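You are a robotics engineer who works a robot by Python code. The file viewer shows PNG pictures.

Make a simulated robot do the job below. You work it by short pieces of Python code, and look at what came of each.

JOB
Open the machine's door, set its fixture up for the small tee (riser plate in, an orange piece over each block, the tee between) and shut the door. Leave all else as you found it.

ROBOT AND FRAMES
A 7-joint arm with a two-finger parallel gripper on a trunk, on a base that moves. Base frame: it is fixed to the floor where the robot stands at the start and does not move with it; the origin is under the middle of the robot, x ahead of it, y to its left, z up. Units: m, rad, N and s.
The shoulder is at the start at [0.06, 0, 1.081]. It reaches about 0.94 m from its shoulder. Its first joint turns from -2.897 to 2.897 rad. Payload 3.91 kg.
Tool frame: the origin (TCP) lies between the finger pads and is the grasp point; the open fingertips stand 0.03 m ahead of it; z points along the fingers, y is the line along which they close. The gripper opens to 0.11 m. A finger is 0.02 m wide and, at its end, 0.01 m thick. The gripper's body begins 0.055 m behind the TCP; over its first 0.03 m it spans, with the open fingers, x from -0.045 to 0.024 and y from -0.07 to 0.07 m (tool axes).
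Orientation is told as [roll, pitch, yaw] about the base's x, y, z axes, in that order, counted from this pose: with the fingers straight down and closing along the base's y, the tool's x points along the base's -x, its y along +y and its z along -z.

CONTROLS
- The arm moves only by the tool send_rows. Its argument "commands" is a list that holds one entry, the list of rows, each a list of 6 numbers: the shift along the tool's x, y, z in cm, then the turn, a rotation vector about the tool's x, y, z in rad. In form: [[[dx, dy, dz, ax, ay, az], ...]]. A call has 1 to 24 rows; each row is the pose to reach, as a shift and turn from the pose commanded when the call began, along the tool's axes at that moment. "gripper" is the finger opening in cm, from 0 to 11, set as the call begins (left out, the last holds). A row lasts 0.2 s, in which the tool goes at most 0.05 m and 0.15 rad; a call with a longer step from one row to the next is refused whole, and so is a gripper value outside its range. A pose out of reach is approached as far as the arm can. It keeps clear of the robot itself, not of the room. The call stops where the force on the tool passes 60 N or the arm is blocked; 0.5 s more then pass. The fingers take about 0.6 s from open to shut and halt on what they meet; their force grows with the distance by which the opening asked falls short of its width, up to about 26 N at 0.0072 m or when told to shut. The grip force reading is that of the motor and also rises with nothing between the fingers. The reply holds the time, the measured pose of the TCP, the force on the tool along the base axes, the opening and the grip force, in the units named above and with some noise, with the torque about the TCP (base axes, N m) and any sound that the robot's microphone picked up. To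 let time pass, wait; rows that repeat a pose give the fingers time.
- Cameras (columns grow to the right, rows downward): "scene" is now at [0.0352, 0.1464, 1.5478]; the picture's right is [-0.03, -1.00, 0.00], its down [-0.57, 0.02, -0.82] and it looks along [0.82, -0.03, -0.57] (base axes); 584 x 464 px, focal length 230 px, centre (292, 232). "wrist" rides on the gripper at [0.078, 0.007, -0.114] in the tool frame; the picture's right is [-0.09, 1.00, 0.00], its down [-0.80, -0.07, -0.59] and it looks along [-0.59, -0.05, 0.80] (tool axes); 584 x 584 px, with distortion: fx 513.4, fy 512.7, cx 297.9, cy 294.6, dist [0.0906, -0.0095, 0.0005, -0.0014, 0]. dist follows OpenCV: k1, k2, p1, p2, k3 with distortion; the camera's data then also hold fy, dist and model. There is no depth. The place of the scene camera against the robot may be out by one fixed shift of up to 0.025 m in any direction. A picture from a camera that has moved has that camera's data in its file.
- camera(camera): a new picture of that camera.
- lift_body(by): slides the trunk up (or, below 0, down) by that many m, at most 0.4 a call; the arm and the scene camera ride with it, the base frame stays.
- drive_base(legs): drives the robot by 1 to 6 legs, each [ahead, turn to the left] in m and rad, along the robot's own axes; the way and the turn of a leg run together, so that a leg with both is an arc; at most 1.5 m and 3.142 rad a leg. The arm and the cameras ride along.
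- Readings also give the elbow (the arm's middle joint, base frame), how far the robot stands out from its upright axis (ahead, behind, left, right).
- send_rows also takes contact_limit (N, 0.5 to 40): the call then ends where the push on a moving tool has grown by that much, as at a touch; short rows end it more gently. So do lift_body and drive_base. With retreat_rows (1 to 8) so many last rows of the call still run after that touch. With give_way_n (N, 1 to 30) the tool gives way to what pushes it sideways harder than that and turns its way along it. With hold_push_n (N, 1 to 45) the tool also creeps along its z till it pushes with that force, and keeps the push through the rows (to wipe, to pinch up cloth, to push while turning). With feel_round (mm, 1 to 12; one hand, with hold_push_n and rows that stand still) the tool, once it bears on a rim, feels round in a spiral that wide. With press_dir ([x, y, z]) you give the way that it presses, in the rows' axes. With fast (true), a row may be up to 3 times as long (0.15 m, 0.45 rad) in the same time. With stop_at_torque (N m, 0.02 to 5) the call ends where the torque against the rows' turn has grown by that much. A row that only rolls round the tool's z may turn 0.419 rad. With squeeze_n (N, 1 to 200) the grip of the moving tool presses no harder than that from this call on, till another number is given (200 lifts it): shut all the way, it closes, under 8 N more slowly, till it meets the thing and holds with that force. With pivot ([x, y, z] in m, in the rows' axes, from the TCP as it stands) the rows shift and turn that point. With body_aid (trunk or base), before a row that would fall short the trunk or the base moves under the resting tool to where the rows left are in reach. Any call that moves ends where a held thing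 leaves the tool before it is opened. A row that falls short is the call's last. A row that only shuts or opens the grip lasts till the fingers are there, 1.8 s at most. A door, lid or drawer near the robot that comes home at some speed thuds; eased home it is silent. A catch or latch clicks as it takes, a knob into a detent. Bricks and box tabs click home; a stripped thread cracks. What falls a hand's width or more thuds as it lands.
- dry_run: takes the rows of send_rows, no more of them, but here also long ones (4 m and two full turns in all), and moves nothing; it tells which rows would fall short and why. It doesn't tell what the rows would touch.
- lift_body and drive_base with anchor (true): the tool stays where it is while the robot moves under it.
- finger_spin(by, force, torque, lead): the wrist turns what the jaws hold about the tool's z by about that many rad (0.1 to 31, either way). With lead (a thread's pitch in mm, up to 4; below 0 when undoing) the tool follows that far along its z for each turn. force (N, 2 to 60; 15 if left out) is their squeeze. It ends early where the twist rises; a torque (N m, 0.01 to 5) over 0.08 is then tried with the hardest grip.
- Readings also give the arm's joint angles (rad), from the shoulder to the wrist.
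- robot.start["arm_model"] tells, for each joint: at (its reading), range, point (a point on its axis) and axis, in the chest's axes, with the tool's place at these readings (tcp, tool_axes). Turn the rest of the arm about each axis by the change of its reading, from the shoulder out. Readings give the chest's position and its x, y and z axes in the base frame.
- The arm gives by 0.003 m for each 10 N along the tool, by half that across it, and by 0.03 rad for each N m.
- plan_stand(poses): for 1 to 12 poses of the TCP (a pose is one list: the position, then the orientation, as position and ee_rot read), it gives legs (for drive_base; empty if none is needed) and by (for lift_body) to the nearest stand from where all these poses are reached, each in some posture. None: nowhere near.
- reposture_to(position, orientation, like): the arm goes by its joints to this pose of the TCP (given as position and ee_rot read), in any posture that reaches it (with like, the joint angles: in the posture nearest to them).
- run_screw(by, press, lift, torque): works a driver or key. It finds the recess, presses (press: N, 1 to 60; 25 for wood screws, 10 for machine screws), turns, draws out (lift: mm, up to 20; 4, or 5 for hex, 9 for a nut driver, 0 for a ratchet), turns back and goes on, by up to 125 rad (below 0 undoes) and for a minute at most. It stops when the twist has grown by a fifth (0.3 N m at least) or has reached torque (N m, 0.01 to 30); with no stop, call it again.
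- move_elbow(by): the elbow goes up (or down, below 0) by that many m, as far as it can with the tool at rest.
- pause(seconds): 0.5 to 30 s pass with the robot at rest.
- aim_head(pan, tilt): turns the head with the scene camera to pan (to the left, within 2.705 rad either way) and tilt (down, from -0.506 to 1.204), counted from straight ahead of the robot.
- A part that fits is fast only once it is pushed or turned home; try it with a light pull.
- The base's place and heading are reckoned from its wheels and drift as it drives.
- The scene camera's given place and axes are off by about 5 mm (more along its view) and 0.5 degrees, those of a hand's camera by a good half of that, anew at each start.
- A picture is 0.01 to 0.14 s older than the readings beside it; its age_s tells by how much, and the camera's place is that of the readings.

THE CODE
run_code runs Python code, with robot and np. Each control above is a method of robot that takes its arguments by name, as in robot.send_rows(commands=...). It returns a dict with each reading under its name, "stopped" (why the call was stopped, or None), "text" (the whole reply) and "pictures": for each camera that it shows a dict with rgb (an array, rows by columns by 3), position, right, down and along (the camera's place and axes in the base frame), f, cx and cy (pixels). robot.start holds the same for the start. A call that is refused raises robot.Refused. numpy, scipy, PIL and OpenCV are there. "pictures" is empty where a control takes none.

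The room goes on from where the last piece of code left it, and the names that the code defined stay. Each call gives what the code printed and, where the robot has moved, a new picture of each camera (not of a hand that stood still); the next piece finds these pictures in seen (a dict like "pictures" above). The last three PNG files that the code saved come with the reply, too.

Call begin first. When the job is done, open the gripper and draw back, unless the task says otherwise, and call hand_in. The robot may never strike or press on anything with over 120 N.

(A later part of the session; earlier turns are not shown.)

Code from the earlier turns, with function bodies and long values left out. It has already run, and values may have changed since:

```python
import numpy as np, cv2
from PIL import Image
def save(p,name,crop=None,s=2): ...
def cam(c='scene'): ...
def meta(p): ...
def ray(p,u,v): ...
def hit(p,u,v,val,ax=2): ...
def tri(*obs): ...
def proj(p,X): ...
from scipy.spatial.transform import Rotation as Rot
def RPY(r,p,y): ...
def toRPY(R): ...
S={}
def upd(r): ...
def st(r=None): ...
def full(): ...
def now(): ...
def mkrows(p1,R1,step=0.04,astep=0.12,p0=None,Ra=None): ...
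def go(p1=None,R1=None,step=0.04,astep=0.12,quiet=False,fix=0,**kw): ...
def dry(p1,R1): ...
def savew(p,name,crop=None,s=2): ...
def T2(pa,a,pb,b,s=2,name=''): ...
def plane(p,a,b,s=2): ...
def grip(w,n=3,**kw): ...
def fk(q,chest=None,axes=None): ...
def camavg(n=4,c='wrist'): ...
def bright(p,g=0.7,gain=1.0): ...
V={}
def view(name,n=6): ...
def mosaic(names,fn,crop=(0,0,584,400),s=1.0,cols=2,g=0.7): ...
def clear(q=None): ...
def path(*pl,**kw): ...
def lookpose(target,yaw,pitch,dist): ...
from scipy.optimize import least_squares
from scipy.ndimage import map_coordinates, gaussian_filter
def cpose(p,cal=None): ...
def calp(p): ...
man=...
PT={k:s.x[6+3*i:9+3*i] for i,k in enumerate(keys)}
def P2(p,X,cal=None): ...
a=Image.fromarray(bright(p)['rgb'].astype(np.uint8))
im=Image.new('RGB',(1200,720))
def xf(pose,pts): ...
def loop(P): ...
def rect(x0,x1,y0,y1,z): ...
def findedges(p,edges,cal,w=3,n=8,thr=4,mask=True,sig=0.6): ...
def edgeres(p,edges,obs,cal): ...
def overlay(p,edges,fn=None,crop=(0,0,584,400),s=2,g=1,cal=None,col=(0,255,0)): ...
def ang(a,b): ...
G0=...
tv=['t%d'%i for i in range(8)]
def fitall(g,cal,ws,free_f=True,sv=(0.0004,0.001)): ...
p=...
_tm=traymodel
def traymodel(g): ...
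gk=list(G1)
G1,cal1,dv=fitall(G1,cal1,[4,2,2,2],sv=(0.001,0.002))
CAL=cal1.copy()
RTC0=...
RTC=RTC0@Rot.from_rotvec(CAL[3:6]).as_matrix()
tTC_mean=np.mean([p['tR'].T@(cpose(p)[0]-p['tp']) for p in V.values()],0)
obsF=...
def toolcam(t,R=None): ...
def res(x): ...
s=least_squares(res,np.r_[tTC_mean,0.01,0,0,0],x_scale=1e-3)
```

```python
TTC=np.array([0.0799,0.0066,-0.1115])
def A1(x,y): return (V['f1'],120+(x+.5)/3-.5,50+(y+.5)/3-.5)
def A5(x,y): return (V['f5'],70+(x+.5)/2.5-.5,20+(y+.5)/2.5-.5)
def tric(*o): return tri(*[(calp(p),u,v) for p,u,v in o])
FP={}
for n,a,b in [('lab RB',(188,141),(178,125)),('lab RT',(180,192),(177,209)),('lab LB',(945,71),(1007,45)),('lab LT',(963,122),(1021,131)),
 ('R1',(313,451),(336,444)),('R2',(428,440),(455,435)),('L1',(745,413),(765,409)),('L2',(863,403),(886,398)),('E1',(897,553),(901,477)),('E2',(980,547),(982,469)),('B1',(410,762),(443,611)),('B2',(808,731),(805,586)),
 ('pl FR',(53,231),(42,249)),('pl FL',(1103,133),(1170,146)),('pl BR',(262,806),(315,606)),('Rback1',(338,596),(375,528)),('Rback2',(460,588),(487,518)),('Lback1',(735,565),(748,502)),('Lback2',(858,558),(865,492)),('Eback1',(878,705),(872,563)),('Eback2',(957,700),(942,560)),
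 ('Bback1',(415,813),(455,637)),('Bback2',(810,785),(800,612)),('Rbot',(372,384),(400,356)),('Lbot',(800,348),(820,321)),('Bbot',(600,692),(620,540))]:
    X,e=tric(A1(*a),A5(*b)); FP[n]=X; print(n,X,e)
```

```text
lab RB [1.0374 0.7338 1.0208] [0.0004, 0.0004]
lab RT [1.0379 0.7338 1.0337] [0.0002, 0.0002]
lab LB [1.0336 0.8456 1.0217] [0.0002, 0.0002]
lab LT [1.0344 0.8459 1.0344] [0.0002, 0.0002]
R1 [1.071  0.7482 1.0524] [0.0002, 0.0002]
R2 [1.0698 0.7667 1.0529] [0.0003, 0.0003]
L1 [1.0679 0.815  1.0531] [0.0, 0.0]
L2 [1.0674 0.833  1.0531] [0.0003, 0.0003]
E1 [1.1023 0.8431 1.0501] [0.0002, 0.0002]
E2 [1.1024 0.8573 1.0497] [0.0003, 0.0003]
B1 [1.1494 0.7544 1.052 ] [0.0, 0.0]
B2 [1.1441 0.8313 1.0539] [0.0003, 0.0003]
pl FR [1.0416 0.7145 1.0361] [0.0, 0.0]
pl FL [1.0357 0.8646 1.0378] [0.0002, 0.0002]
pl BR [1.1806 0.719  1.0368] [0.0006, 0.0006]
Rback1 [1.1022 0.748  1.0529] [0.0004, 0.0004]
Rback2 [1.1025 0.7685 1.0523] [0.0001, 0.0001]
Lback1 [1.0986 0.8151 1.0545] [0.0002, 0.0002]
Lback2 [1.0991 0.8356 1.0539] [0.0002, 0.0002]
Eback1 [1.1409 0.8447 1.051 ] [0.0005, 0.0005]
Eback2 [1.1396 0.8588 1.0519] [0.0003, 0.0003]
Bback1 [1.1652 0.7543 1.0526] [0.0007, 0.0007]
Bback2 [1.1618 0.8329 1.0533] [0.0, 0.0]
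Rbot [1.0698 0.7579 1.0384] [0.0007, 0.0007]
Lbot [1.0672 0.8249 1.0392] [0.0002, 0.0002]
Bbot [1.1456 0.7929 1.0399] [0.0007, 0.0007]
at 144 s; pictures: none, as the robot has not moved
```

```python
def rbox_edges(pose,b,r,o,skipz=False):
    # silhouette edges of a rounded box b=(x0,x1,y0,y1,z0,z1) in frame pose(x,y,a), seen from o
    c,s_=np.cos(pose[2]),np.sin(pose[2]); Rz=np.array([[c,-s_,0],[s_,c,0],[0,0,1]]); t=np.array([pose[0],pose[1],0]); ol=Rz.T@(o-t)
    lo=np.array(b[0::2])+r; hi=np.array(b[1::2])-r; E=[]; ids=[]
    for ax in range(3):
        a1,a2=[i for i in range(3) if i!=ax]
        for s1 in (-1,1):
            for s2 in (-1,1):
                A=np.zeros(3);A[a1]=hi[a1] if s1>0 else lo[a1];A[a2]=hi[a2] if s2>0 else lo[a2];B=A.copy();A[ax]=lo[ax];B[ax]=hi[ax]
                v=ol-A; v[ax]=0; n=np.zeros(3); n[a1]=-v[a2]; n[a2]=v[a1]; n/=np.linalg.norm(n)
                if n[a1]*s1+n[a2]*s2<0: n=-n
                vis=(n[a1]*s1>=0 and n[a2]*s2>=0)
                E.append((Rz@(A+r*n)+t,Rz@(B+r*n)+t)); ids.append(vis)
    return E,ids
F0=dict(x=1.0385,y=0.7897,a=0.034,z=1.0385,pw=0.075,pl=0.142,pt=0.02,
 fx0=0.0295,fx1=0.063,fy0=0.023,fy1=0.045,fyc=0.0,h=0.015,ex0=0.065,ex1=0.104,ey0=0.050,ey1=0.067,eh=0.013,bx0=0.107,bx1=0.125,by0=-0.040,by1=0.040,r=0.002,
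 lx=-0.002,lw=0.056,lz0=-0.017,lz1=-0.004,ly=0.0)
def boxes(g):
    z=g['z']
    return dict(R=(g['fx0'],g['fx1'],g['fyc']-g['fy1'],g['fyc']-g['fy0'],z,z+g['h']),L=(g['fx0'],g['fx1'],g['fyc']+g['fy0'],g['fyc']+g['fy1'],z,z+g['h']),
      E=(g['ex0'],g['ex1'],g['ey0'],g['ey1'],z,z+g['eh']),B=(g['bx0'],g['bx1'],g['by0'],g['by1'],z,z+g['h']),P=(0,g['pl'],-g['pw'],g['pw'],z-g['pt'],z))
def fixmodel(g,o):
    ps=(g['x'],g['y'],g['a']); E=[];vis=[]
    for k,b in boxes(g).items():
        e,v=rbox_edges(ps,b,g['r'],o); E+=e; vis+=v
    z=g['z']; E+=loop(xf(ps,[(g['lx'],g['ly']-g['lw'],z+g['lz0']),(g['lx'],g['ly']+g['lw'],z+g['lz0']),(g['lx'],g['ly']+g['lw'],z+g['lz1']),(g['lx'],g['ly']-g['lw'],z+g['lz1'])])); vis+=[True]*4
    return E,np.array(vis)
def fixvis(g,p,cal=None):
    E,v=fixmodel(g,cpose(p,cal)[0]); return [e for e,k in zip(E,v) if k]
fv=['f%d'%i for i in range(8)]; fk_=list(F0)
def fitfix(g,ws,dv=None):
    dv=np.zeros((len(fv),6)) if dv is None else dv
    for w in ws:
        obs={};vs={}
        for i,v in enumerate(fv):
            c=CAL+np.r_[dv[i],0]; E,vs[v]=fixmodel(g,cpose(V[v],c)[0]); obs[v]=findedges(V[v],[e for e,k in zip(E,vs[v]) if k],c,w,thr=2.5,n=6)
        def res(x):
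            gg=dict(zip(fk_,x[:len(fk_)])); d=x[len(fk_):].reshape(-1,6); out=[]
            for i,v in enumerate(fv):
                c=CAL+np.r_[d[i],0]; E,_=fixmodel(gg,cpose(V[v])[0]); out.append(edgeres(V[v],[e for e,k in zip(E,vs[v]) if k],obs[v],c)/1.5)
            return np.concatenate(out+[(d[:,:3]/0.001*0.4).ravel(),(d[:,3:]/0.002*0.4).ravel(),(x[:len(fk_)]-[F0[k] for k in fk_])/0.005*0.4])
        s=least_squares(res,np.r_[[g[k] for k in fk_],dv.ravel()],loss='soft_l1',f_scale=0.4,x_scale=1e-3,max_nfev=8)
        g=dict(zip(fk_,s.x[:len(fk_)])); dv=s.x[len(fk_):].reshape(-1,6); print(w,len(s.fun),np.median(np.abs(s.fun))*1.5)
    return g,dv
F1,dvf=fitfix(F0,[4,2.5,2])
print({k:round(float(v),4) for k,v in F1.items()}); print(dvf)
overlay(V['f1'],fixvis(F1,V['f1']),'a.png',(120,50,500,340),3,0.55,CAL+np.r_[dvf[1],0])
overlay(V['f7'],fixvis(F1,V['f7']),'b.png',(120,10,500,300),3,0.55,CAL+np.r_[dvf[7],0]);
```

```text
4 1458 0.44443016385297857
2.5 1557 0.3018996502389944
2 1556 0.2887120296028293
{'x': 1.0333, 'y': 0.7901, 'a': 0.03, 'z': 1.0439, 'pw': 0.0741, 'pl': 0.1391, 'pt': 0.0202, 'fx0': 0.0301, 'fx1': 0.0629, 'fy0': 0.0218, 'fy1': 0.0436, 'fyc': -0.0001, 'h': 0.0154, 'ex0': 0.0648, 'ex1': 0.1041, 'ey0': 0.0489, 'ey1': 0.0653, 'eh': 0.0128, 'bx0': 0.1068, 'bx1': 0.1244, 'by0': -0.0394, 'by1': 0.0394, 'r': 0.0028, 'lx': -0.001, 'lw': 0.0546, 'lz0': -0.0176, 'lz1': -0.0047, 'ly': -0.0001}
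[[ 0.0004  0.0004  0.0002  0.0017 -0.0021 -0.0007]
 [ 0.0006 -0.     -0.0007  0.0006 -0.     -0.0023]
 [-0.0009  0.0006  0.      0.0001  0.0016 -0.0034]
 [-0.0006  0.0012  0.0005 -0.     -0.004  -0.0006]
 [-0.0005 -0.0008 -0.001  -0.007  -0.0004 -0.0007]
 [ 0.0003  0.0006 -0.0009 -0.007  -0.0004 -0.0037]
 [-0.0001 -0.0017  0.0009 -0.007   0.0011 -0.0004]
 [ 0.0008 -0.001   0.0004 -0.0086 -0.0012  0.0001]]
at 144 s; pictures: a.png, b.png
```

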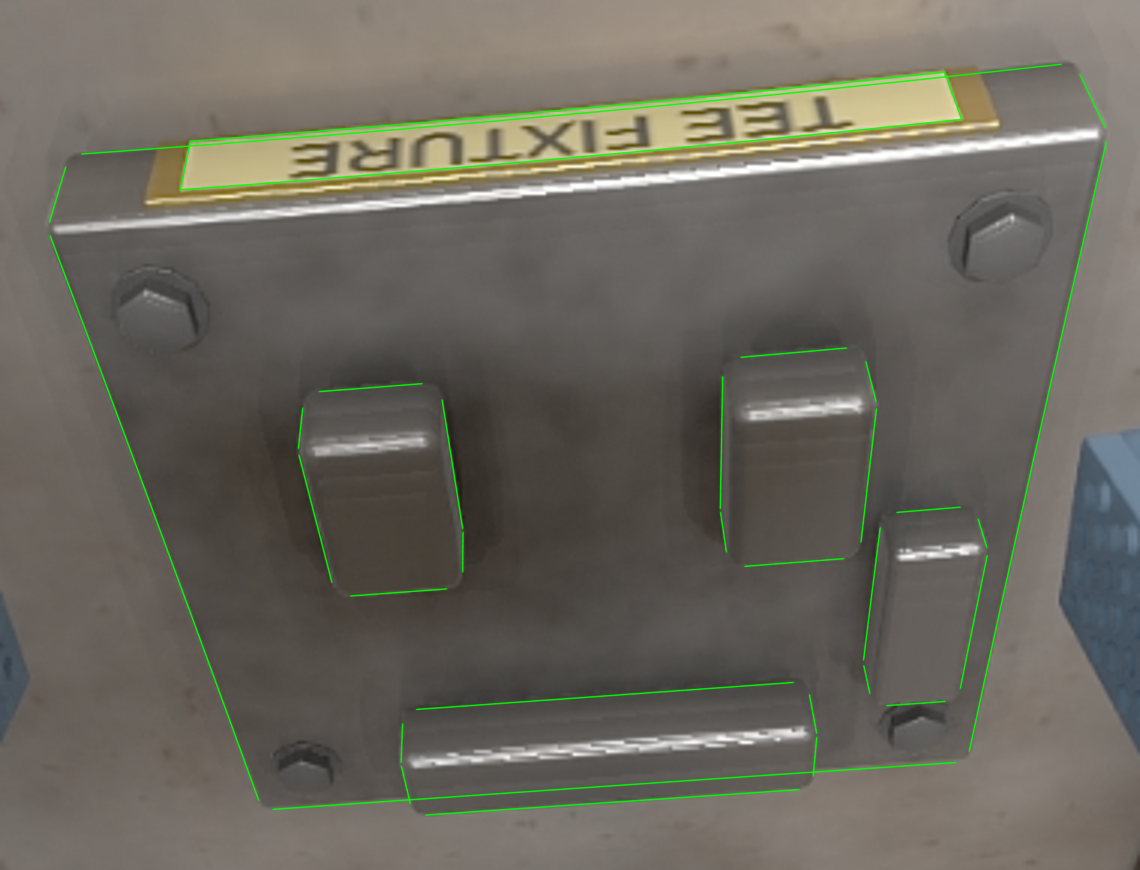

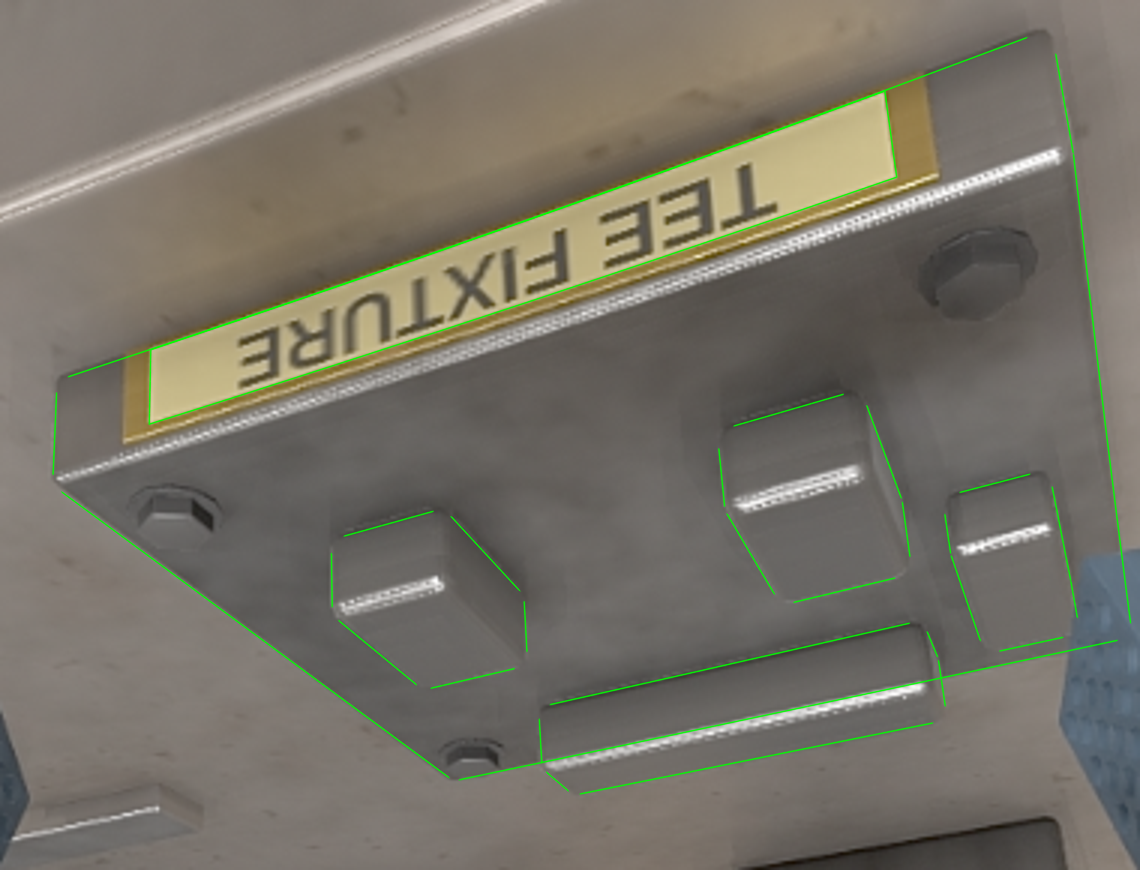

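```python
import time
t0_=time.time()
obsT={v:findedges(V[v],traymodel(G1),cal1+np.r_[dv[i],0],2,thr=10,n=5) for i,v in enumerate(tv)}
obsX={};vsX={}
for i,v in enumerate(fv):
    c=CAL+np.r_[dvf[i],0]; E,vsX[v]=fixmodel(F1,cpose(V[v],c)[0]); obsX[v]=findedges(V[v],[e for e,k in zip(E,vsX[v]) if k],c,2,thr=2.5,n=4)
ng,nf=len(gk),len(fk_)
from scipy.sparse import lil_matrix
def resJ(x,parts=False):
    cal=np.r_[x[:6],0]; g=dict(zip(gk,x[6:6+ng])); f=dict(zip(fk_,x[6+ng:6+ng+nf])); d=x[6+ng+nf:].reshape(-1,6)
    E=traymodel(g); out=[edgeres(V[v],E,obsT[v],cal+np.r_[d[i],0])/1.0 for i,v in enumerate(tv)]
    for i,v in enumerate(fv):
        E,_=fixmodel(f,cpose(V[v])[0]); out.append(edgeres(V[v],[e for e,k in zip(E,vsX[v]) if k],obsX[v],cal+np.r_[d[8+i],0])/1.0)
    out+=[(d/np.r_[[0.0007]*3,[0.002]*3]*0.3).ravel(),x[:6]/np.r_[[0.004]*3,[0.006]*3]*0.3]
    return out if parts else np.concatenate(out)
x0=np.r_[CAL[:6],[G1[k] for k in gk],[F1[k] for k in fk_],dv.ravel(),dvf.ravel()]
parts=resJ(x0,True); M=lil_matrix((sum(map(len,parts)),len(x0)),dtype=int); r0=0
for i,pp in enumerate(parts[:16]):
    M[r0:r0+len(pp),:6]=1
    if i<8: M[r0:r0+len(pp),6:6+ng]=1
    else: M[r0:r0+len(pp),6+ng:6+ng+nf]=1
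    M[r0:r0+len(pp),6+ng+nf+6*i:6+ng+nf+6*i+6]=1; r0+=len(pp)
x=x0.copy()
for it in range(5):
    r=resJ(x); J=np.zeros((len(r),len(x)))
    for j in range(len(x)):
        xx=x.copy(); xx[j]+=1e-6; J[:,j]=(resJ(xx)-r)/1e-6
    w=1/np.sqrt(1+(r/0.5)**2); w[r0:]=1
    x=x-np.linalg.lstsq(J*w[:,None],r*w,rcond=None)[0]; print(np.sum((r*w)**2),x[:6],time.time()-t0_)
    if time.time()-t0_>60: break
calJ=np.r_[x[:6],0]; G2=dict(zip(gk,x[6:6+ng])); F2=dict(zip(fk_,x[6+ng:6+ng+nf])); dJ=x[6+ng+nf:].reshape(-1,6)
print({k:round(float(v),4) for k,v in G2.items()}); print({k:round(float(v),4) for k,v in F2.items()}); print(dJ)
print('cam in tool',np.mean([p['tR'].T@(cpose(p,calJ)[0]-p['tp']) for p in V.values()],0))
```

```text
132.41155867847365 [-0.0002 -0.0014 -0.0044  0.0033  0.0051  0.0011] 3.5752265453338623
119.58504748413824 [-0.0002 -0.0015 -0.0043  0.0033  0.0052  0.0008] 6.402118444442749
116.72638068682377 [-0.0003 -0.0015 -0.0043  0.0032  0.0053  0.0007] 9.011706590652466
115.65841407435583 [-0.0003 -0.0015 -0.0042  0.0032  0.0053  0.0006] 11.463477373123169
115.19712223627853 [-0.0003 -0.0016 -0.0042  0.0032  0.0053  0.0006] 14.062405824661255
{'px': 0.5736, 'py': 0.0856, 'pa': -0.0153, 'pw': 0.0451, 'pd': 0.0419, 'sw': 0.0214, 'sl': 0.1046, 'pz': 0.9258, 'lx': 0.6573, 'ly': 0.1705, 'la': -0.1083, 'll': 0.089, 'lw': 0.0306, 'lt': 0.0068, 'cz': 0.9365, 'ax': 0.7276, 'ay': 0.1466, 'aa': -0.7224, 'al': 0.0457, 'aw': 0.0344, 'at1': 0.0072, 'at2': 0.0071, 'ex': 0.7318, 'ey': 0.1869, 'ea': 0.1461, 'el': 0.0487, 'ew': 0.0212, 'e0': 0.0118, 'e1': 0.0378, 'et': 0.0165, 'ez': 0.9365, 'pw2': 0.0492}
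{'x': 1.0318, 'y': 0.7901, 'a': 0.033, 'z': 1.0446, 'pw': 0.0744, 'pl': 0.1392, 'pt': 0.0203, 'fx0': 0.0302, 'fx1': 0.0635, 'fy0': 0.0218, 'fy1': 0.0438, 'fyc': -0.0001, 'h': 0.0154, 'ex0': 0.0646, 'ex1': 0.1052, 'ey0': 0.0491, 'ey1': 0.0657, 'eh': 0.0124, 'bx0': 0.107, 'bx1': 0.1252, 'by0': -0.0397, 'by1': 0.0395, 'r': 0.0031, 'lx': -0.0007, 'lw': 0.0549, 'lz0': -0.0179, 'lz1': -0.0049, 'ly': -0.0}
[[ 0.0006 -0.0001  0.0007  0.0022 -0.0001  0.0007]
 [ 0.0001 -0.0008 -0.0005  0.0007 -0.0016  0.0015]
 [-0.      0.0004 -0.0011  0.0017 -0.0005 -0.0011]
 [ 0.001   0.0005 -0.0001  0.0018  0.0004 -0.0009]
 [-0.0003  0.0005  0.0004  0.0017 -0.0001 -0.0003]
 [-0.0002 -0.     -0.0002  0.0007  0.0007  0.0017]
 [-0.0008  0.0003 -0.0003  0.0018  0.0028  0.0032]
 [-0.0006 -0.0008  0.0012  0.0011  0.0006 -0.0007]
 [ 0.0002 -0.0002  0.      0.002  -0.0011 -0.0003]
 [ 0.0006 -0.     -0.0006  0.0034  0.0005 -0.0015]
 [-0.0005  0.0004 -0.0002  0.0016  0.0024 -0.0026]
 [-0.0011  0.0007  0.0005  0.0003 -0.0038  0.0014]
 [-0.0004 -0.0003 -0.0009 -0.0044  0.      0.    ]
 [ 0.0004  0.001  -0.0005 -0.0046  0.0003 -0.002 ]
 [-0.     -0.0012  0.001  -0.0042  0.0025  0.0005]
 [ 0.0009 -0.0004  0.0005 -0.0053 -0.0023  0.0004]]
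cam in tool [ 0.0811  0.0063 -0.115 ]
at 144 s; pictures: none, as the robot has not moved
```

```python
CAL=calJ.copy()
RTC=RTC0@Rot.from_rotvec(CAL[3:6]).as_matrix(); TTC=np.array([0.0811,0.0063,-0.115])
def res(x):
    q=toolcam(TTC,RTC@Rot.from_rotvec(x[4:7]).as_matrix())
    return np.r_[np.ravel([P2(q,[x[0]+sx*x[3],x[1]+sy*w/2,x[2]],np.zeros(6))[0]-uv for w,sy,sx,uv in obsF]),x[4:7]/0.001]
s=least_squares(res,np.r_[0,0,0.03,0.01,0,0,0],x_scale=1e-3); print('tip centre',s.x,np.abs(s.fun).max())
TIP=s.x[:3].copy()
def toolpose(p):
    o,Rc=cpose(p); R=Rc@RTC.T; return o-R@TTC,R
def upd(r):
    S['r']=r
    p=r.get('pictures',{}).get('wrist') or cam('wrist')
    S['w']=p; S['p'],S['R']=toolpose(p); return r
def st(r=None):
    r=r or S['r']
    print('t',r['clock'],'p',np.round(S['p'],4),'rpy',np.round(toRPY(S['R']),3),'F',r['contact_force'],'T',r['ft_torque'],'w',r['grip_width'],'gf',r['gripper_force'],'stop',r['stopped'])
    known=('clock','position','ee_rot','contact_force','ft_torque','grip_width','gripper_force','joint angles','elbow','trunk travel','robot x','stands out','chest ','head pan','joints allow')
    for l in r['text'].split('\n'):
        if l.strip() and not l.startswith(known) and l.strip()!=r['stopped']: print('  >>',l)
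now(); st()
path(([0.62,0.17,1.10],RPY(0,0,-0.8)))
r=upd(robot.lift_body(by=-0.12,anchor=True)); st(); full(); print(clear())
print(list(robot.send_rows(commands=[[[0,0,0,0,0,0]]])['pictures']))
path(([0.65,0.12,1.08],RPY(0,0,-1.8)))
dry([0.672,0.084,1.02],RPY(0,-0.35,-3.155))
```

```text
tip centre [ 0.001  -0.0004  0.0241  0.0094 -0.      0.0001 -0.0002] 1.224161734953725
t 144.5 p [0.6424 0.1383 1.0769] rpy [-0.001  0.099  0.6  ] F [-0.3, 0.1, -0.4] T [0.01, 0.0, 0.0] w 0.11 gf 0.0 stop None
  >> mean force: [0.0, 0.15, -0.08]
[0.6221 0.1687 1.0986] [-0.001  0.004 -0.798] q [0.579, 0.552, -0.925, 1.616, 0.463, 1.211, -0.805] el [0.6166, 0.5092, 1.3934] F [0.3, -0.2, -0.7] w 0.11 {'door': 0.127, 'handle': 0.076, 'pad': 0.47, 'brk': 0.432}
t 149.7 p [0.6223 0.1688 1.0992] rpy [-0.002  0.001 -0.795] F [0.8, 0.1, 0.2] T [-0.01, 0.01, 0.03] w 0.11 gf 0.0 stop None
q [0.579, 0.483, -0.983, 1.363, 0.396, 1.503, -0.742] elbow [0.5942, 0.5188, 1.2863] base [0.3933, 0.6536, -0.002] trunk [-0.407, 0.203] chest [0.3886, 0.6558, 0.967] out [0.291, 0.255, 0.258, 0.541]
{'door': 0.142, 'handle': 0.124, 'pad': 0.482, 'brk': 0.451}
[]
[0.6503 0.1216 1.0808] [-0.003 -0.001 -1.807] q [0.639, 0.714, -1.112, 1.154, 0.627, 1.609, 0.202] el [0.6393, 0.4669, 1.2343] F [0.7, 0.1, -0.1] w 0.11 {'door': 0.098, 'handle': 0.139, 'pad': 0.469, 'brk': 0.447}
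every row is in reach
at 152 s; pictures: scene, wrist
```

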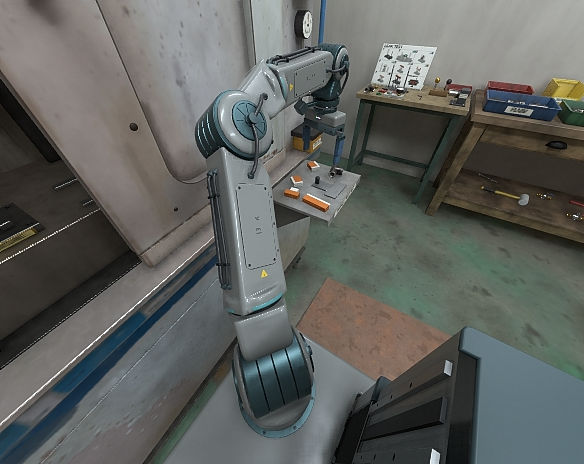

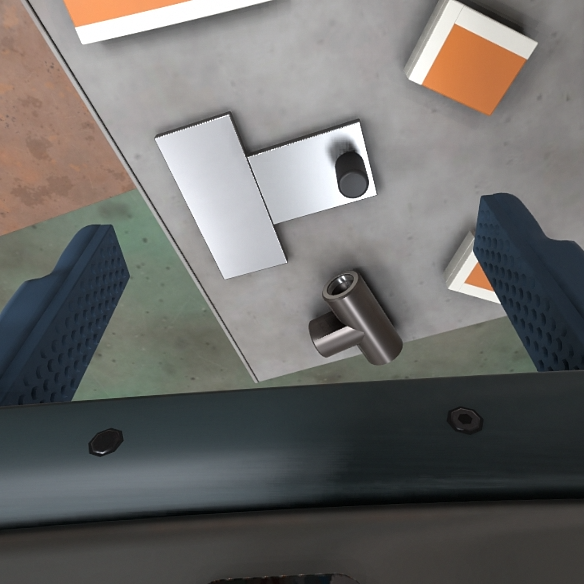

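```python
def Tm(p,R):
    T=np.eye(4);T[:3,:3]=R;T[:3,3]=p;return T
def Rz(a): return Rot.from_rotvec([0,0,a]).as_matrix()
def ap(T,X): return np.asarray(X,float)@T[:3,:3].T+T[:3,3]
inv=np.linalg.inv
def pT(T): return str(np.round(T[:3,3],4))+' '+str(np.round(Rot.from_matrix(T[:3,:3]).as_euler('xyz'),4))
def fitpose(p,edges,T0,ws=(5,3,2),sig=(0.005,0.005,0.005,0.03,0.03,0.05),thr=8,n=10,mask=False,verbose=True,ok=None):
    # edges in object frame (list or function of camera position in object frame)
    x=np.zeros(6); sig=np.array(sig)
    mk=lambda x: T0@Tm(x[:3],Rot.from_rotvec(x[3:]).as_matrix())
    for w in ws:
        T=mk(x); E0=np.array(edges(ap(inv(T),cpose(p)[0])) if callable(edges) else edges,float)
        obs=findedges(p,ap(T,E0),CAL,w,n=n,thr=thr,mask=mask)
        if ok: obs=[o for o in obs if ok(o[2])]
        s=least_squares(lambda x: np.r_[edgeres(p,ap(mk(x),E0),obs,CAL),0.5*x/sig],x,loss='cauchy',f_scale=0.6 if w<=3 else 1.5,x_scale=1e-3); x=s.x
    if verbose: print('fit n',len(obs),'med',np.round(np.median(np.abs(s.fun[:-6])),2),'d',x)
    return mk(x)
def circ(c,r,n=12): return loop([(c[0]+r*np.cos(a),c[1]+r*np.sin(a),c[2]) for a in np.arange(n)*2*np.pi/n])
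g=G2
# object frames: z=0 at the top face, axes as in the fixture
RIS=loop([(0,-g['pw'],0),(0,g['pw2'],0),(-g['pd'],g['pw2'],0),(-g['pd'],g['sw'],0),(-g['sl'],g['sw'],0),(-g['sl'],-g['sw'],0),(-g['pd'],-g['sw'],0),(-g['pd'],-g['pw'],0)])
Tris=Tm([g['px'],g['py'],g['pz']],Rz(g['pa']+np.pi))
K=tric(*[(V[v],*uv) for v,uv in man['K'].items()])[0]; Kl=ap(inv(Tris),K); print('knob',K,Kl)
path(([0.66,0.10,1.06],RPY(0,-0.1,-2.6)),([0.68,0.0845,1.02],RPY(0,-0.35,-3.157)),gripper=4.5)
p=view('r0'); Tris=fitpose(p,RIS,Tris,sig=(.003,.003,.0005,.002,.002,.02)); print(pT(Tris))
overlay(p,ap(Tris,RIS+circ(Kl,0.008)),'a.png');
```

```text
knob [0.6681 0.0837 0.949 ] [-0.0945  0.0004  0.0232]
[0.6619 0.0991 1.0584] [ 0.001 -0.095 -2.598] q [0.595, 0.862, -1.283, 1.11, 0.742, 1.609, 0.953] el [0.6725, 0.4581, 1.2007] F [0.9, -0.4, 0.2] w 0.045 {'door': 0.062, 'handle': 0.156, 'pad': 0.449, 'brk': 0.436}
[0.678  0.0828 1.0199] [-0.004 -0.349  3.129] q [0.63, 1.073, -1.37, 0.906, 0.705, 1.74, 1.567] el [0.7011, 0.4243, 1.135] F [0.2, -0.4, 0.1] w 0.045 {'door': 0.018, 'handle': 0.216, 'pad': 0.458, 'brk': 0.46}
fit n 64 med 0.13 d [-0.0008 -0.0002  0.0009 -0.0006 -0.0035  0.0028]
[0.5745 0.0858 0.9267] [-0.0006 -0.0035  3.1292]
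at 156 s; pictures: scene, wrist, a.png
```

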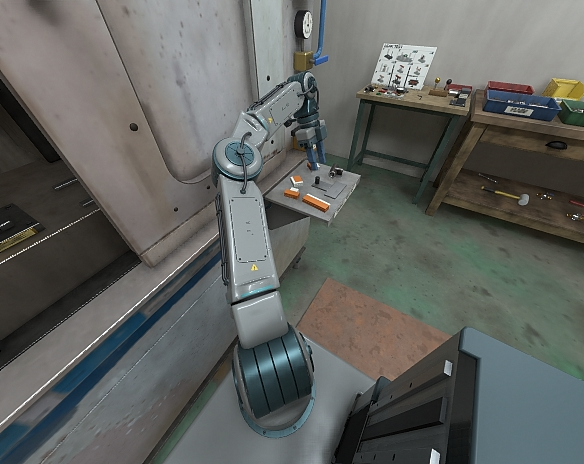

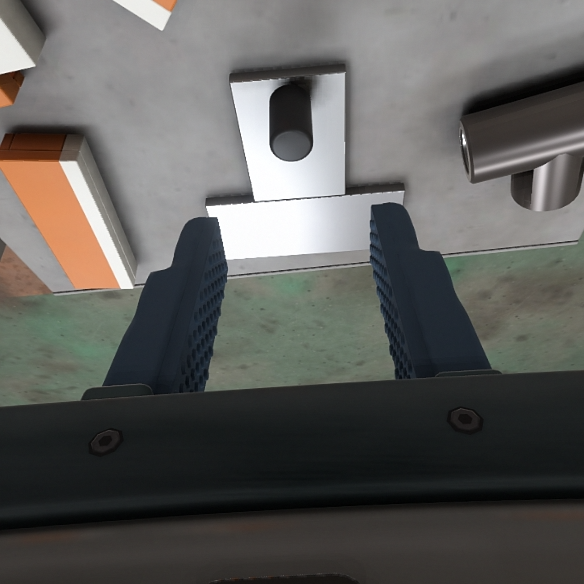

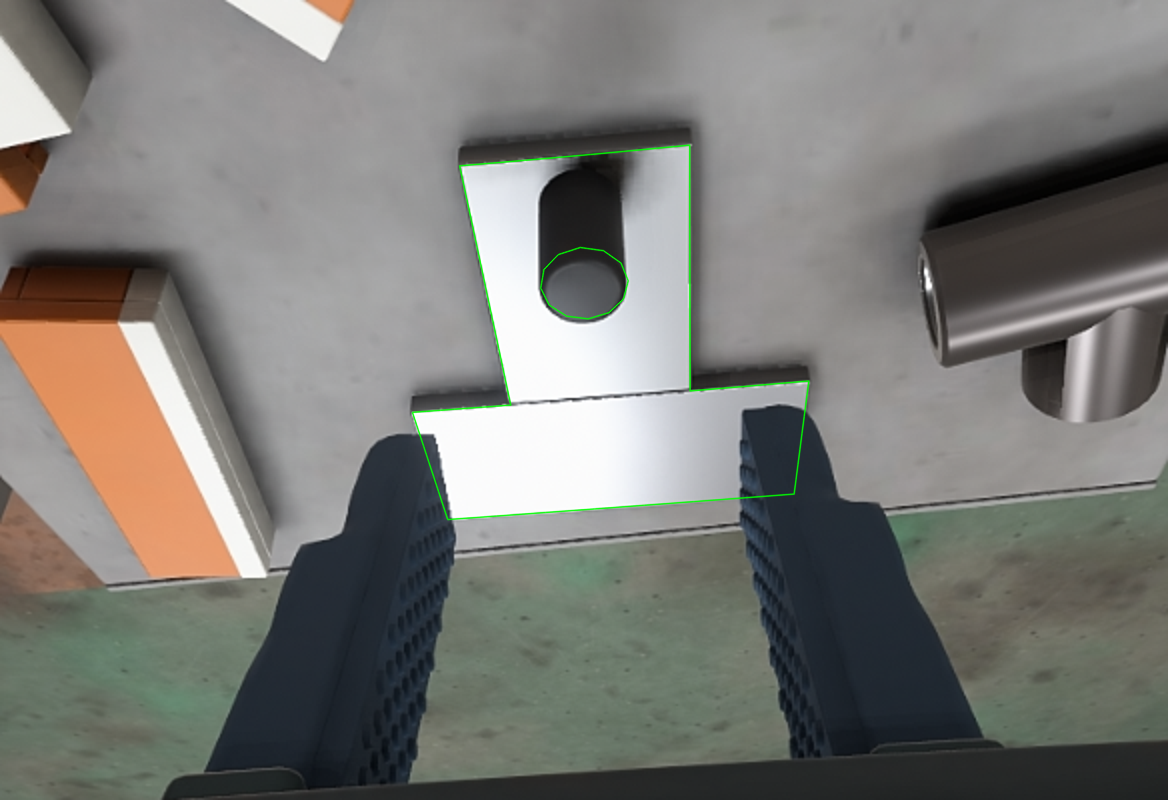

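```python
r=upd(robot.move_elbow(by=0.1)); st(); full(); print(clear())
```

```text
t 158.4 p [0.679  0.0833 1.0208] rpy [-0.002 -0.348  3.13 ] F [-0.4, 0.0, 1.1] T [0.03, -0.02, -0.03] w 0.045 gf 0.1 stop None
  >> out of reach, approached as far as the arm can: row 1
q [1.063, 0.768, -0.056, 0.909, -0.269, 1.628, 2.051] elbow [0.5885, 0.3987, 1.2105] base [0.3933, 0.6536, -0.002] trunk [-0.407, 0.203] chest [0.3892, 0.6534, 0.9631] out [0.429, 0.255, 0.258, 0.625]
{'door': 0.024, 'handle': 0.221, 'pad': 0.551, 'brk': 0.534}
at 158 s; pictures: scene, wrist
```

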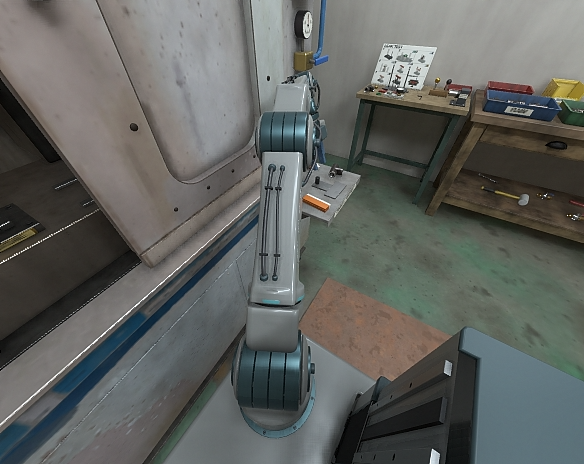

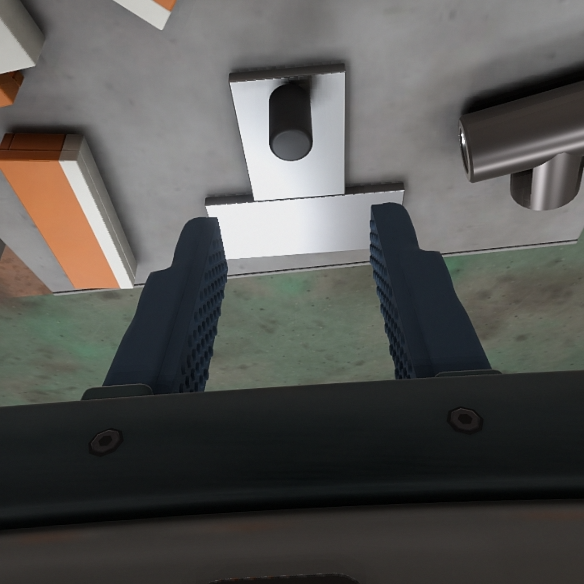

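```python
def Ttool(): return Tm(S['p'],S['R'])
def tool_for(Tobj,tip,theta,yaw=0):
    R=Tobj[:3,:3]@RPY(0,-theta,yaw); return ap(Tobj,tip)-R@TIP,R
def rel(d,Rf=None,rv=(0,0,0),step=0.02,hold=0,quiet=False,**kw):
    # shift d / turn rv in base (or Rf) axes
    Rf=np.eye(3) if Rf is None else Rf
    rows=mkrows(S['p']+Rf@np.array(d,float),Rot.from_rotvec(Rf@np.array(rv,float)).as_matrix()@S['R'],step)
    r=upd(robot.send_rows(commands=[rows+[rows[-1]]*hold],**kw))
    if not quiet: st(r)
    return r
def tipin(T): 
    M=inv(T)@Ttool(); return ap(M,TIP),toRPY(M[:3,:3])
TRAYSIG=(.003,.003,.001,.002,.002,.02)
p=view('r1',3); Tris=fitpose(p,RIS,Tris,sig=TRAYSIG)
tipg=np.array([Kl[0]+0.0032,0,0.0052])
go(*tool_for(Tris,tipg+[0,0,0.025],0.35),gripper=3.0,step=0.02)
p=view('r2',3); Tris=fitpose(p,RIS,Tris,sig=TRAYSIG); print(pT(Tris),tipin(Tris))
go(*tool_for(Tris,tipg+[0,0,0.008],0.35),step=0.01)
p=view('r2',3); Tris=fitpose(p,RIS,Tris,sig=TRAYSIG); print(pT(Tris),tipin(Tris))
rel([0,0,-0.012],step=0.001,contact_limit=3)
p=view('r3',3); Tris=fitpose(p,RIS,Tris,sig=TRAYSIG); print(pT(Tris),tipin(Tris)); st()
overlay(p,ap(Tris,RIS+circ(Kl,0.008)),'a.png');
```

```text
fit n 64 med 0.11 d [ 0.     -0.      0.     -0.0004 -0.0007  0.0002]
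t 160.0 p [0.6732 0.0837 0.9803] rpy [-0.001 -0.357  3.129] F [0.5, -0.5, -0.7] T [0.02, -0.02, 0.02] w 0.0303 gf 0.0 stop None
fit n 43 med 0.19 d [ 0.0009 -0.0004 -0.0003 -0.0016 -0.0022  0.0002]
[0.5735 0.0863 0.9264] [-0.0026 -0.0064  3.1296] (array([-0.092 ,  0.0009,  0.0318]), array([ 0.0021, -0.35  , -0.001 ]))
t 161.4 p [0.6718 0.0856 0.9617] rpy [ 0.002 -0.356  3.129] F [0.5, -0.9, -1.4] T [-0.02, 0.02, -0.03] w 0.0303 gf 0.0 stop None
fit n 35 med 0.18 d [ 0.0006  0.      0.0005  0.0013 -0.0004  0.0036]
[0.573  0.0862 0.9269] [-0.0013 -0.0068  3.1332] (array([-0.0909, -0.0011,  0.0123]), array([ 0.0033, -0.349 , -0.0046]))
t 163.8 p [0.6726 0.084  0.9592] rpy [ 0.001 -0.357  3.129] F [-0.8, 0.1, -0.9] T [0.03, 0.02, -0.02] w 0.0303 gf 0.1 stop stopped in row 7: the force on the tool changed by as much as was asked; the commanded pose now lies on the row's line, as far along as the tool got
fit n 29 med 0.14 d [-0.0005  0.0002 -0.0005  0.0002 -0.0001  0.0016]
[0.5735 0.0861 0.9264] [-0.0011 -0.0069  3.1348] (array([-0.0895, -0.0007,  0.0096]), array([ 0.001 , -0.3497, -0.0068]))
t 164.3 p [0.6705 0.0857 0.9583] rpy [-0.    -0.357  3.128] F [0.1, 0.1, 0.3] T [0.0, 0.0, 0.02] w 0.0303 gf 0.0 stop None
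  >> mean force: [-0.09, -0.01, 0.14]
at 164 s; pictures: scene, wrist, a.png
```

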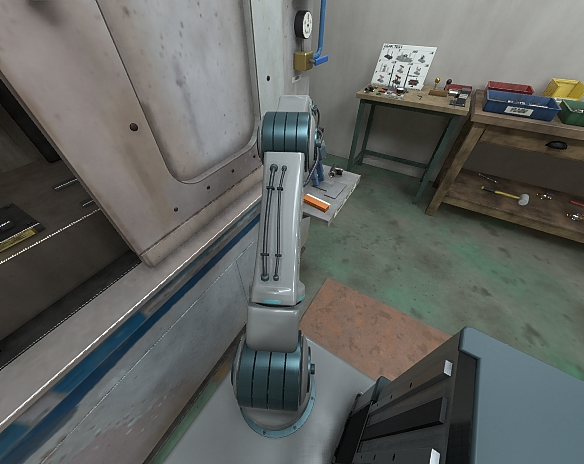

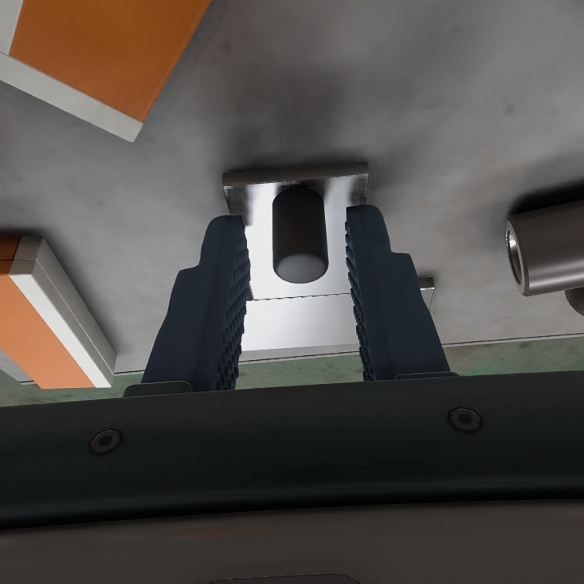

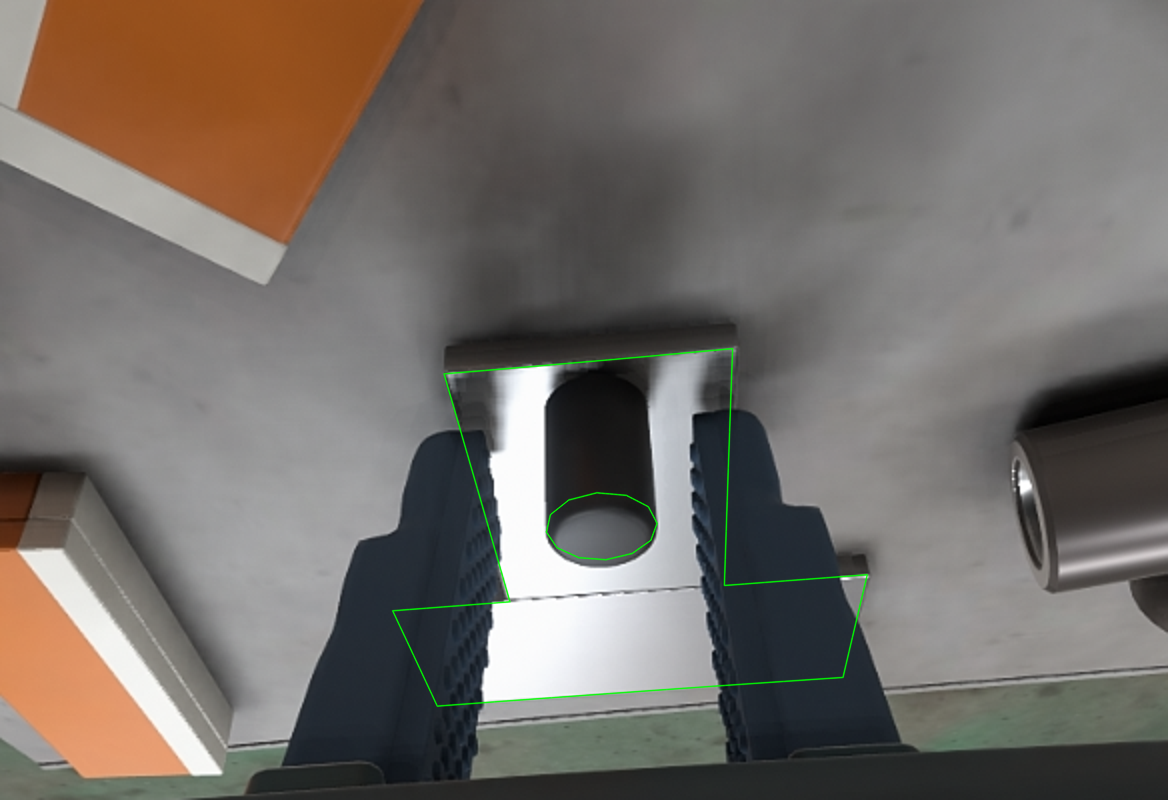

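```python
for k in range(8):
    r=rel([0,0,-0.001],hold=3,quiet=True)
    mf=[l for l in r['text'].split('\n') if 'mean force' in l]
    Tris=fitpose(S['w'],RIS,Tris,sig=TRAYSIG,verbose=False); print(k,S['p'],r['position'],tipin(Tris)[0],mf)
    if r['contact_force'][2]>2.5: break
```

```text
0 [0.6711 0.0856 0.9591] [0.6688, 0.0881, 0.9589] [-0.0905 -0.001   0.0096] ['mean force: [0.02, 0.0, -0.09]']
1 [0.6714 0.084  0.9571] [0.6692, 0.0862, 0.9572] [-0.0905  0.0006  0.0086] ['mean force: [-0.09, -0.08, -0.07]']
2 [0.6721 0.0856 0.9577] [0.668, 0.0866, 0.9573] [-0.0904 -0.0004  0.0082] ['mean force: [-0.38, -0.53, 1.96]']
3 [0.6721 0.0856 0.9577] [0.6681, 0.0866, 0.9573] [-0.0903 -0.0004  0.0081] ['mean force: [-0.77, -0.48, 2.61]']
at 168 s; pictures: scene, wrist
```

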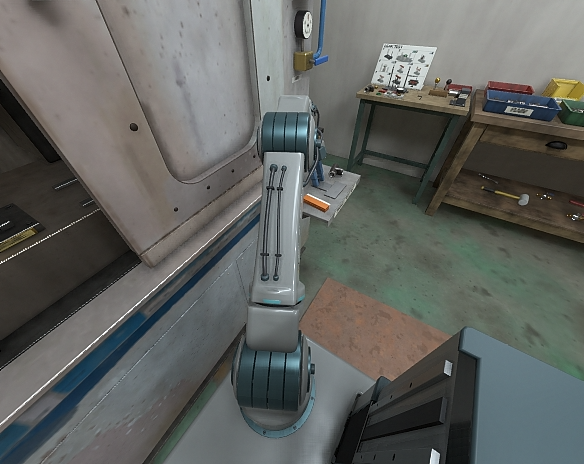

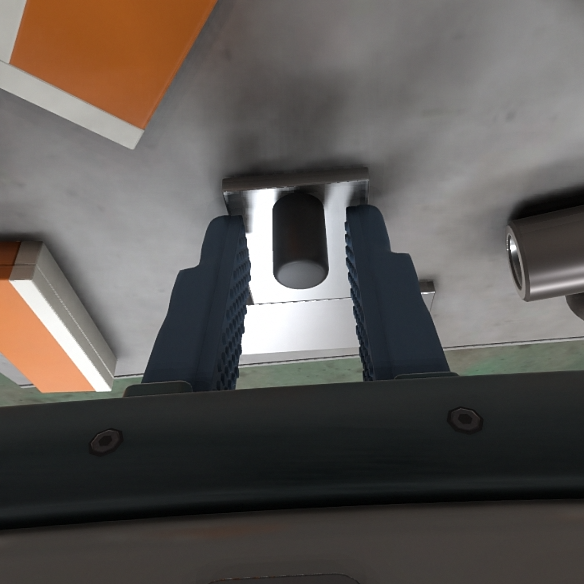

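```python
p=view('r4',4)
T=Ttool()
E=[tuple(ap(T,[[0.0104,sy*0.0152-0.0004,z],[-0.0084,sy*0.0152-0.0004,z]])) for sy in(-1,1) for z in (0.0241,0.03)]
overlay(p,list(ap(Tris,RIS))+E,'a.png',(180,150,420,320),5,0.6);
```

```text
at 168 s; pictures: scene, wrist, a.png
```

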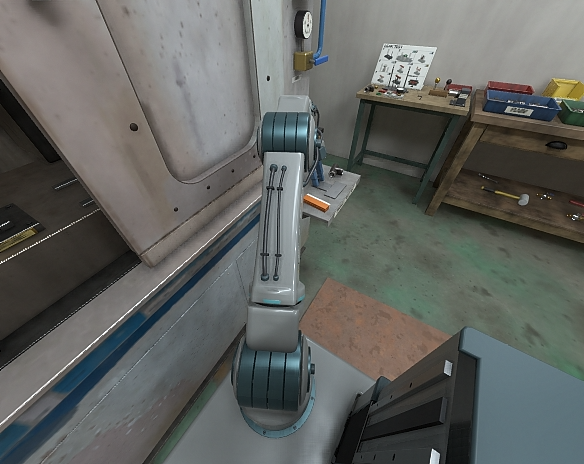

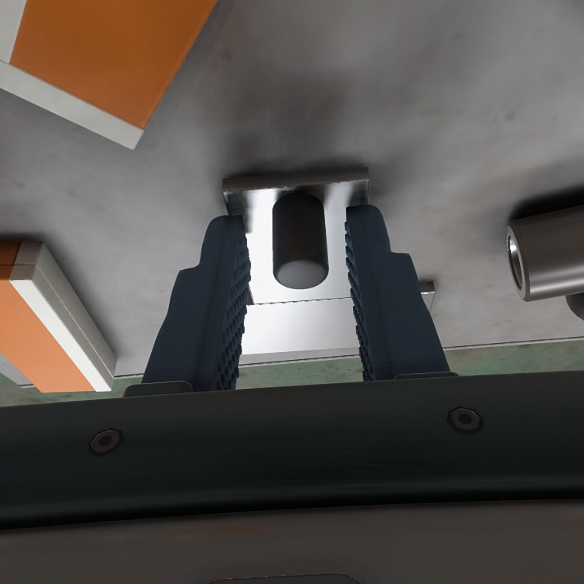

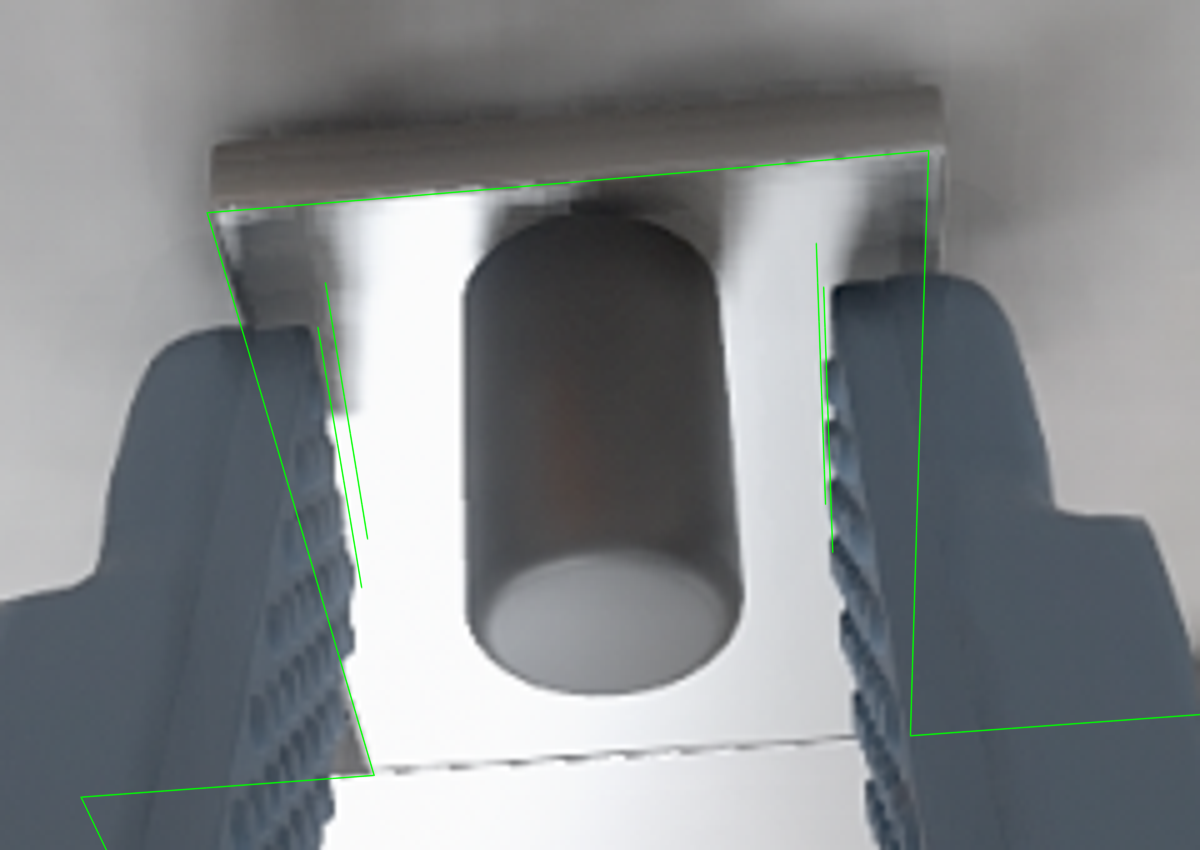

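```python
obsF2=obsF+[(0.0303,-1,1,(180+311/5-.5,150+327/5-.5)),(0.0303,1,1,(180+835/5-.5,150+287/5-.5))]
def res(x):
    q=toolcam(TTC,RTC)
    return np.ravel([P2(q,[x[0]+sx*x[3],x[1]+sy*(w/2+x[4]),x[2]],np.zeros(6))[0]-uv for w,sy,sx,uv in obsF2])
s=least_squares(res,np.r_[0,0,0.03,0.01,0],x_scale=1e-3); print('tip centre',s.x,s.fun)
M=inv(Tris)@Ttool(); print('corner height',ap(M,[s.x[0]+s.x[3],0,s.x[2]]))
rel([0,0,0.003],hold=1)
Tris=fitpose(S['w'],RIS,Tris,sig=TRAYSIG); print(tipin(Tris))
F0_=np.array(now()['contact_force']); st()
grip(0,4)
p=view('r5',3); Tris=fitpose(p,RIS,Tris,sig=TRAYSIG); print(tipin(Tris)); overlay(p,ap(Tris,RIS),'a.png',(150,120,450,380),4,0.7);
```

```text
tip centre [-0.0004 -0.0005  0.0265  0.0095  0.0008] [ 0.4002 -0.0236  0.3512  0.262  -0.0122 -0.2217  0.2961 -0.1822 -0.9557 -0.0644  0.3422  0.6044 -0.4557  0.2587  0.5867 -0.7693 -0.0266  0.2125
 -0.4408 -0.0604]
corner height [-0.0972 -0.      0.0031]
t 168.9 p [0.6724 0.0856 0.9582] rpy [-0.002 -0.357  3.131] F [0.6, 0.0, -0.1] T [0.0, 0.02, -0.02] w 0.0304 gf 0.0 stop None
fit n 28 med 0.22 d [-0.0001  0.0002  0.0003 -0.0002  0.0002  0.0003]
(array([-0.0906, -0.0006,  0.0083]), array([-0.0033, -0.3492, -0.007 ]))
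t 169.4 p [0.6722 0.0848 0.9572] rpy [ 0.001 -0.355  3.128] F [0.0, 0.1, 0.1] T [-0.02, 0.02, 0.03] w 0.0304 gf 0.1 stop None
  >> mean force: [0.09, -0.07, -0.16]
t 170.6 p [0.6722 0.0846 0.9572] rpy [-0.    -0.357  3.129] F [0.7, 0.2, 1.5] T [-0.11, 0.07, 0.03] w 0.0155 gf 26.2 stop None
  >> mean force: [0.19, -0.08, 0.19]
fit n 39 med 0.26 d [ 0.0007  0.0004 -0.0022 -0.0005 -0.0009  0.0071]
(array([-0.0911,  0.0006,  0.0096]), array([-0.0008, -0.3476, -0.0169]))
at 171 s; pictures: scene, wrist, a.png
```

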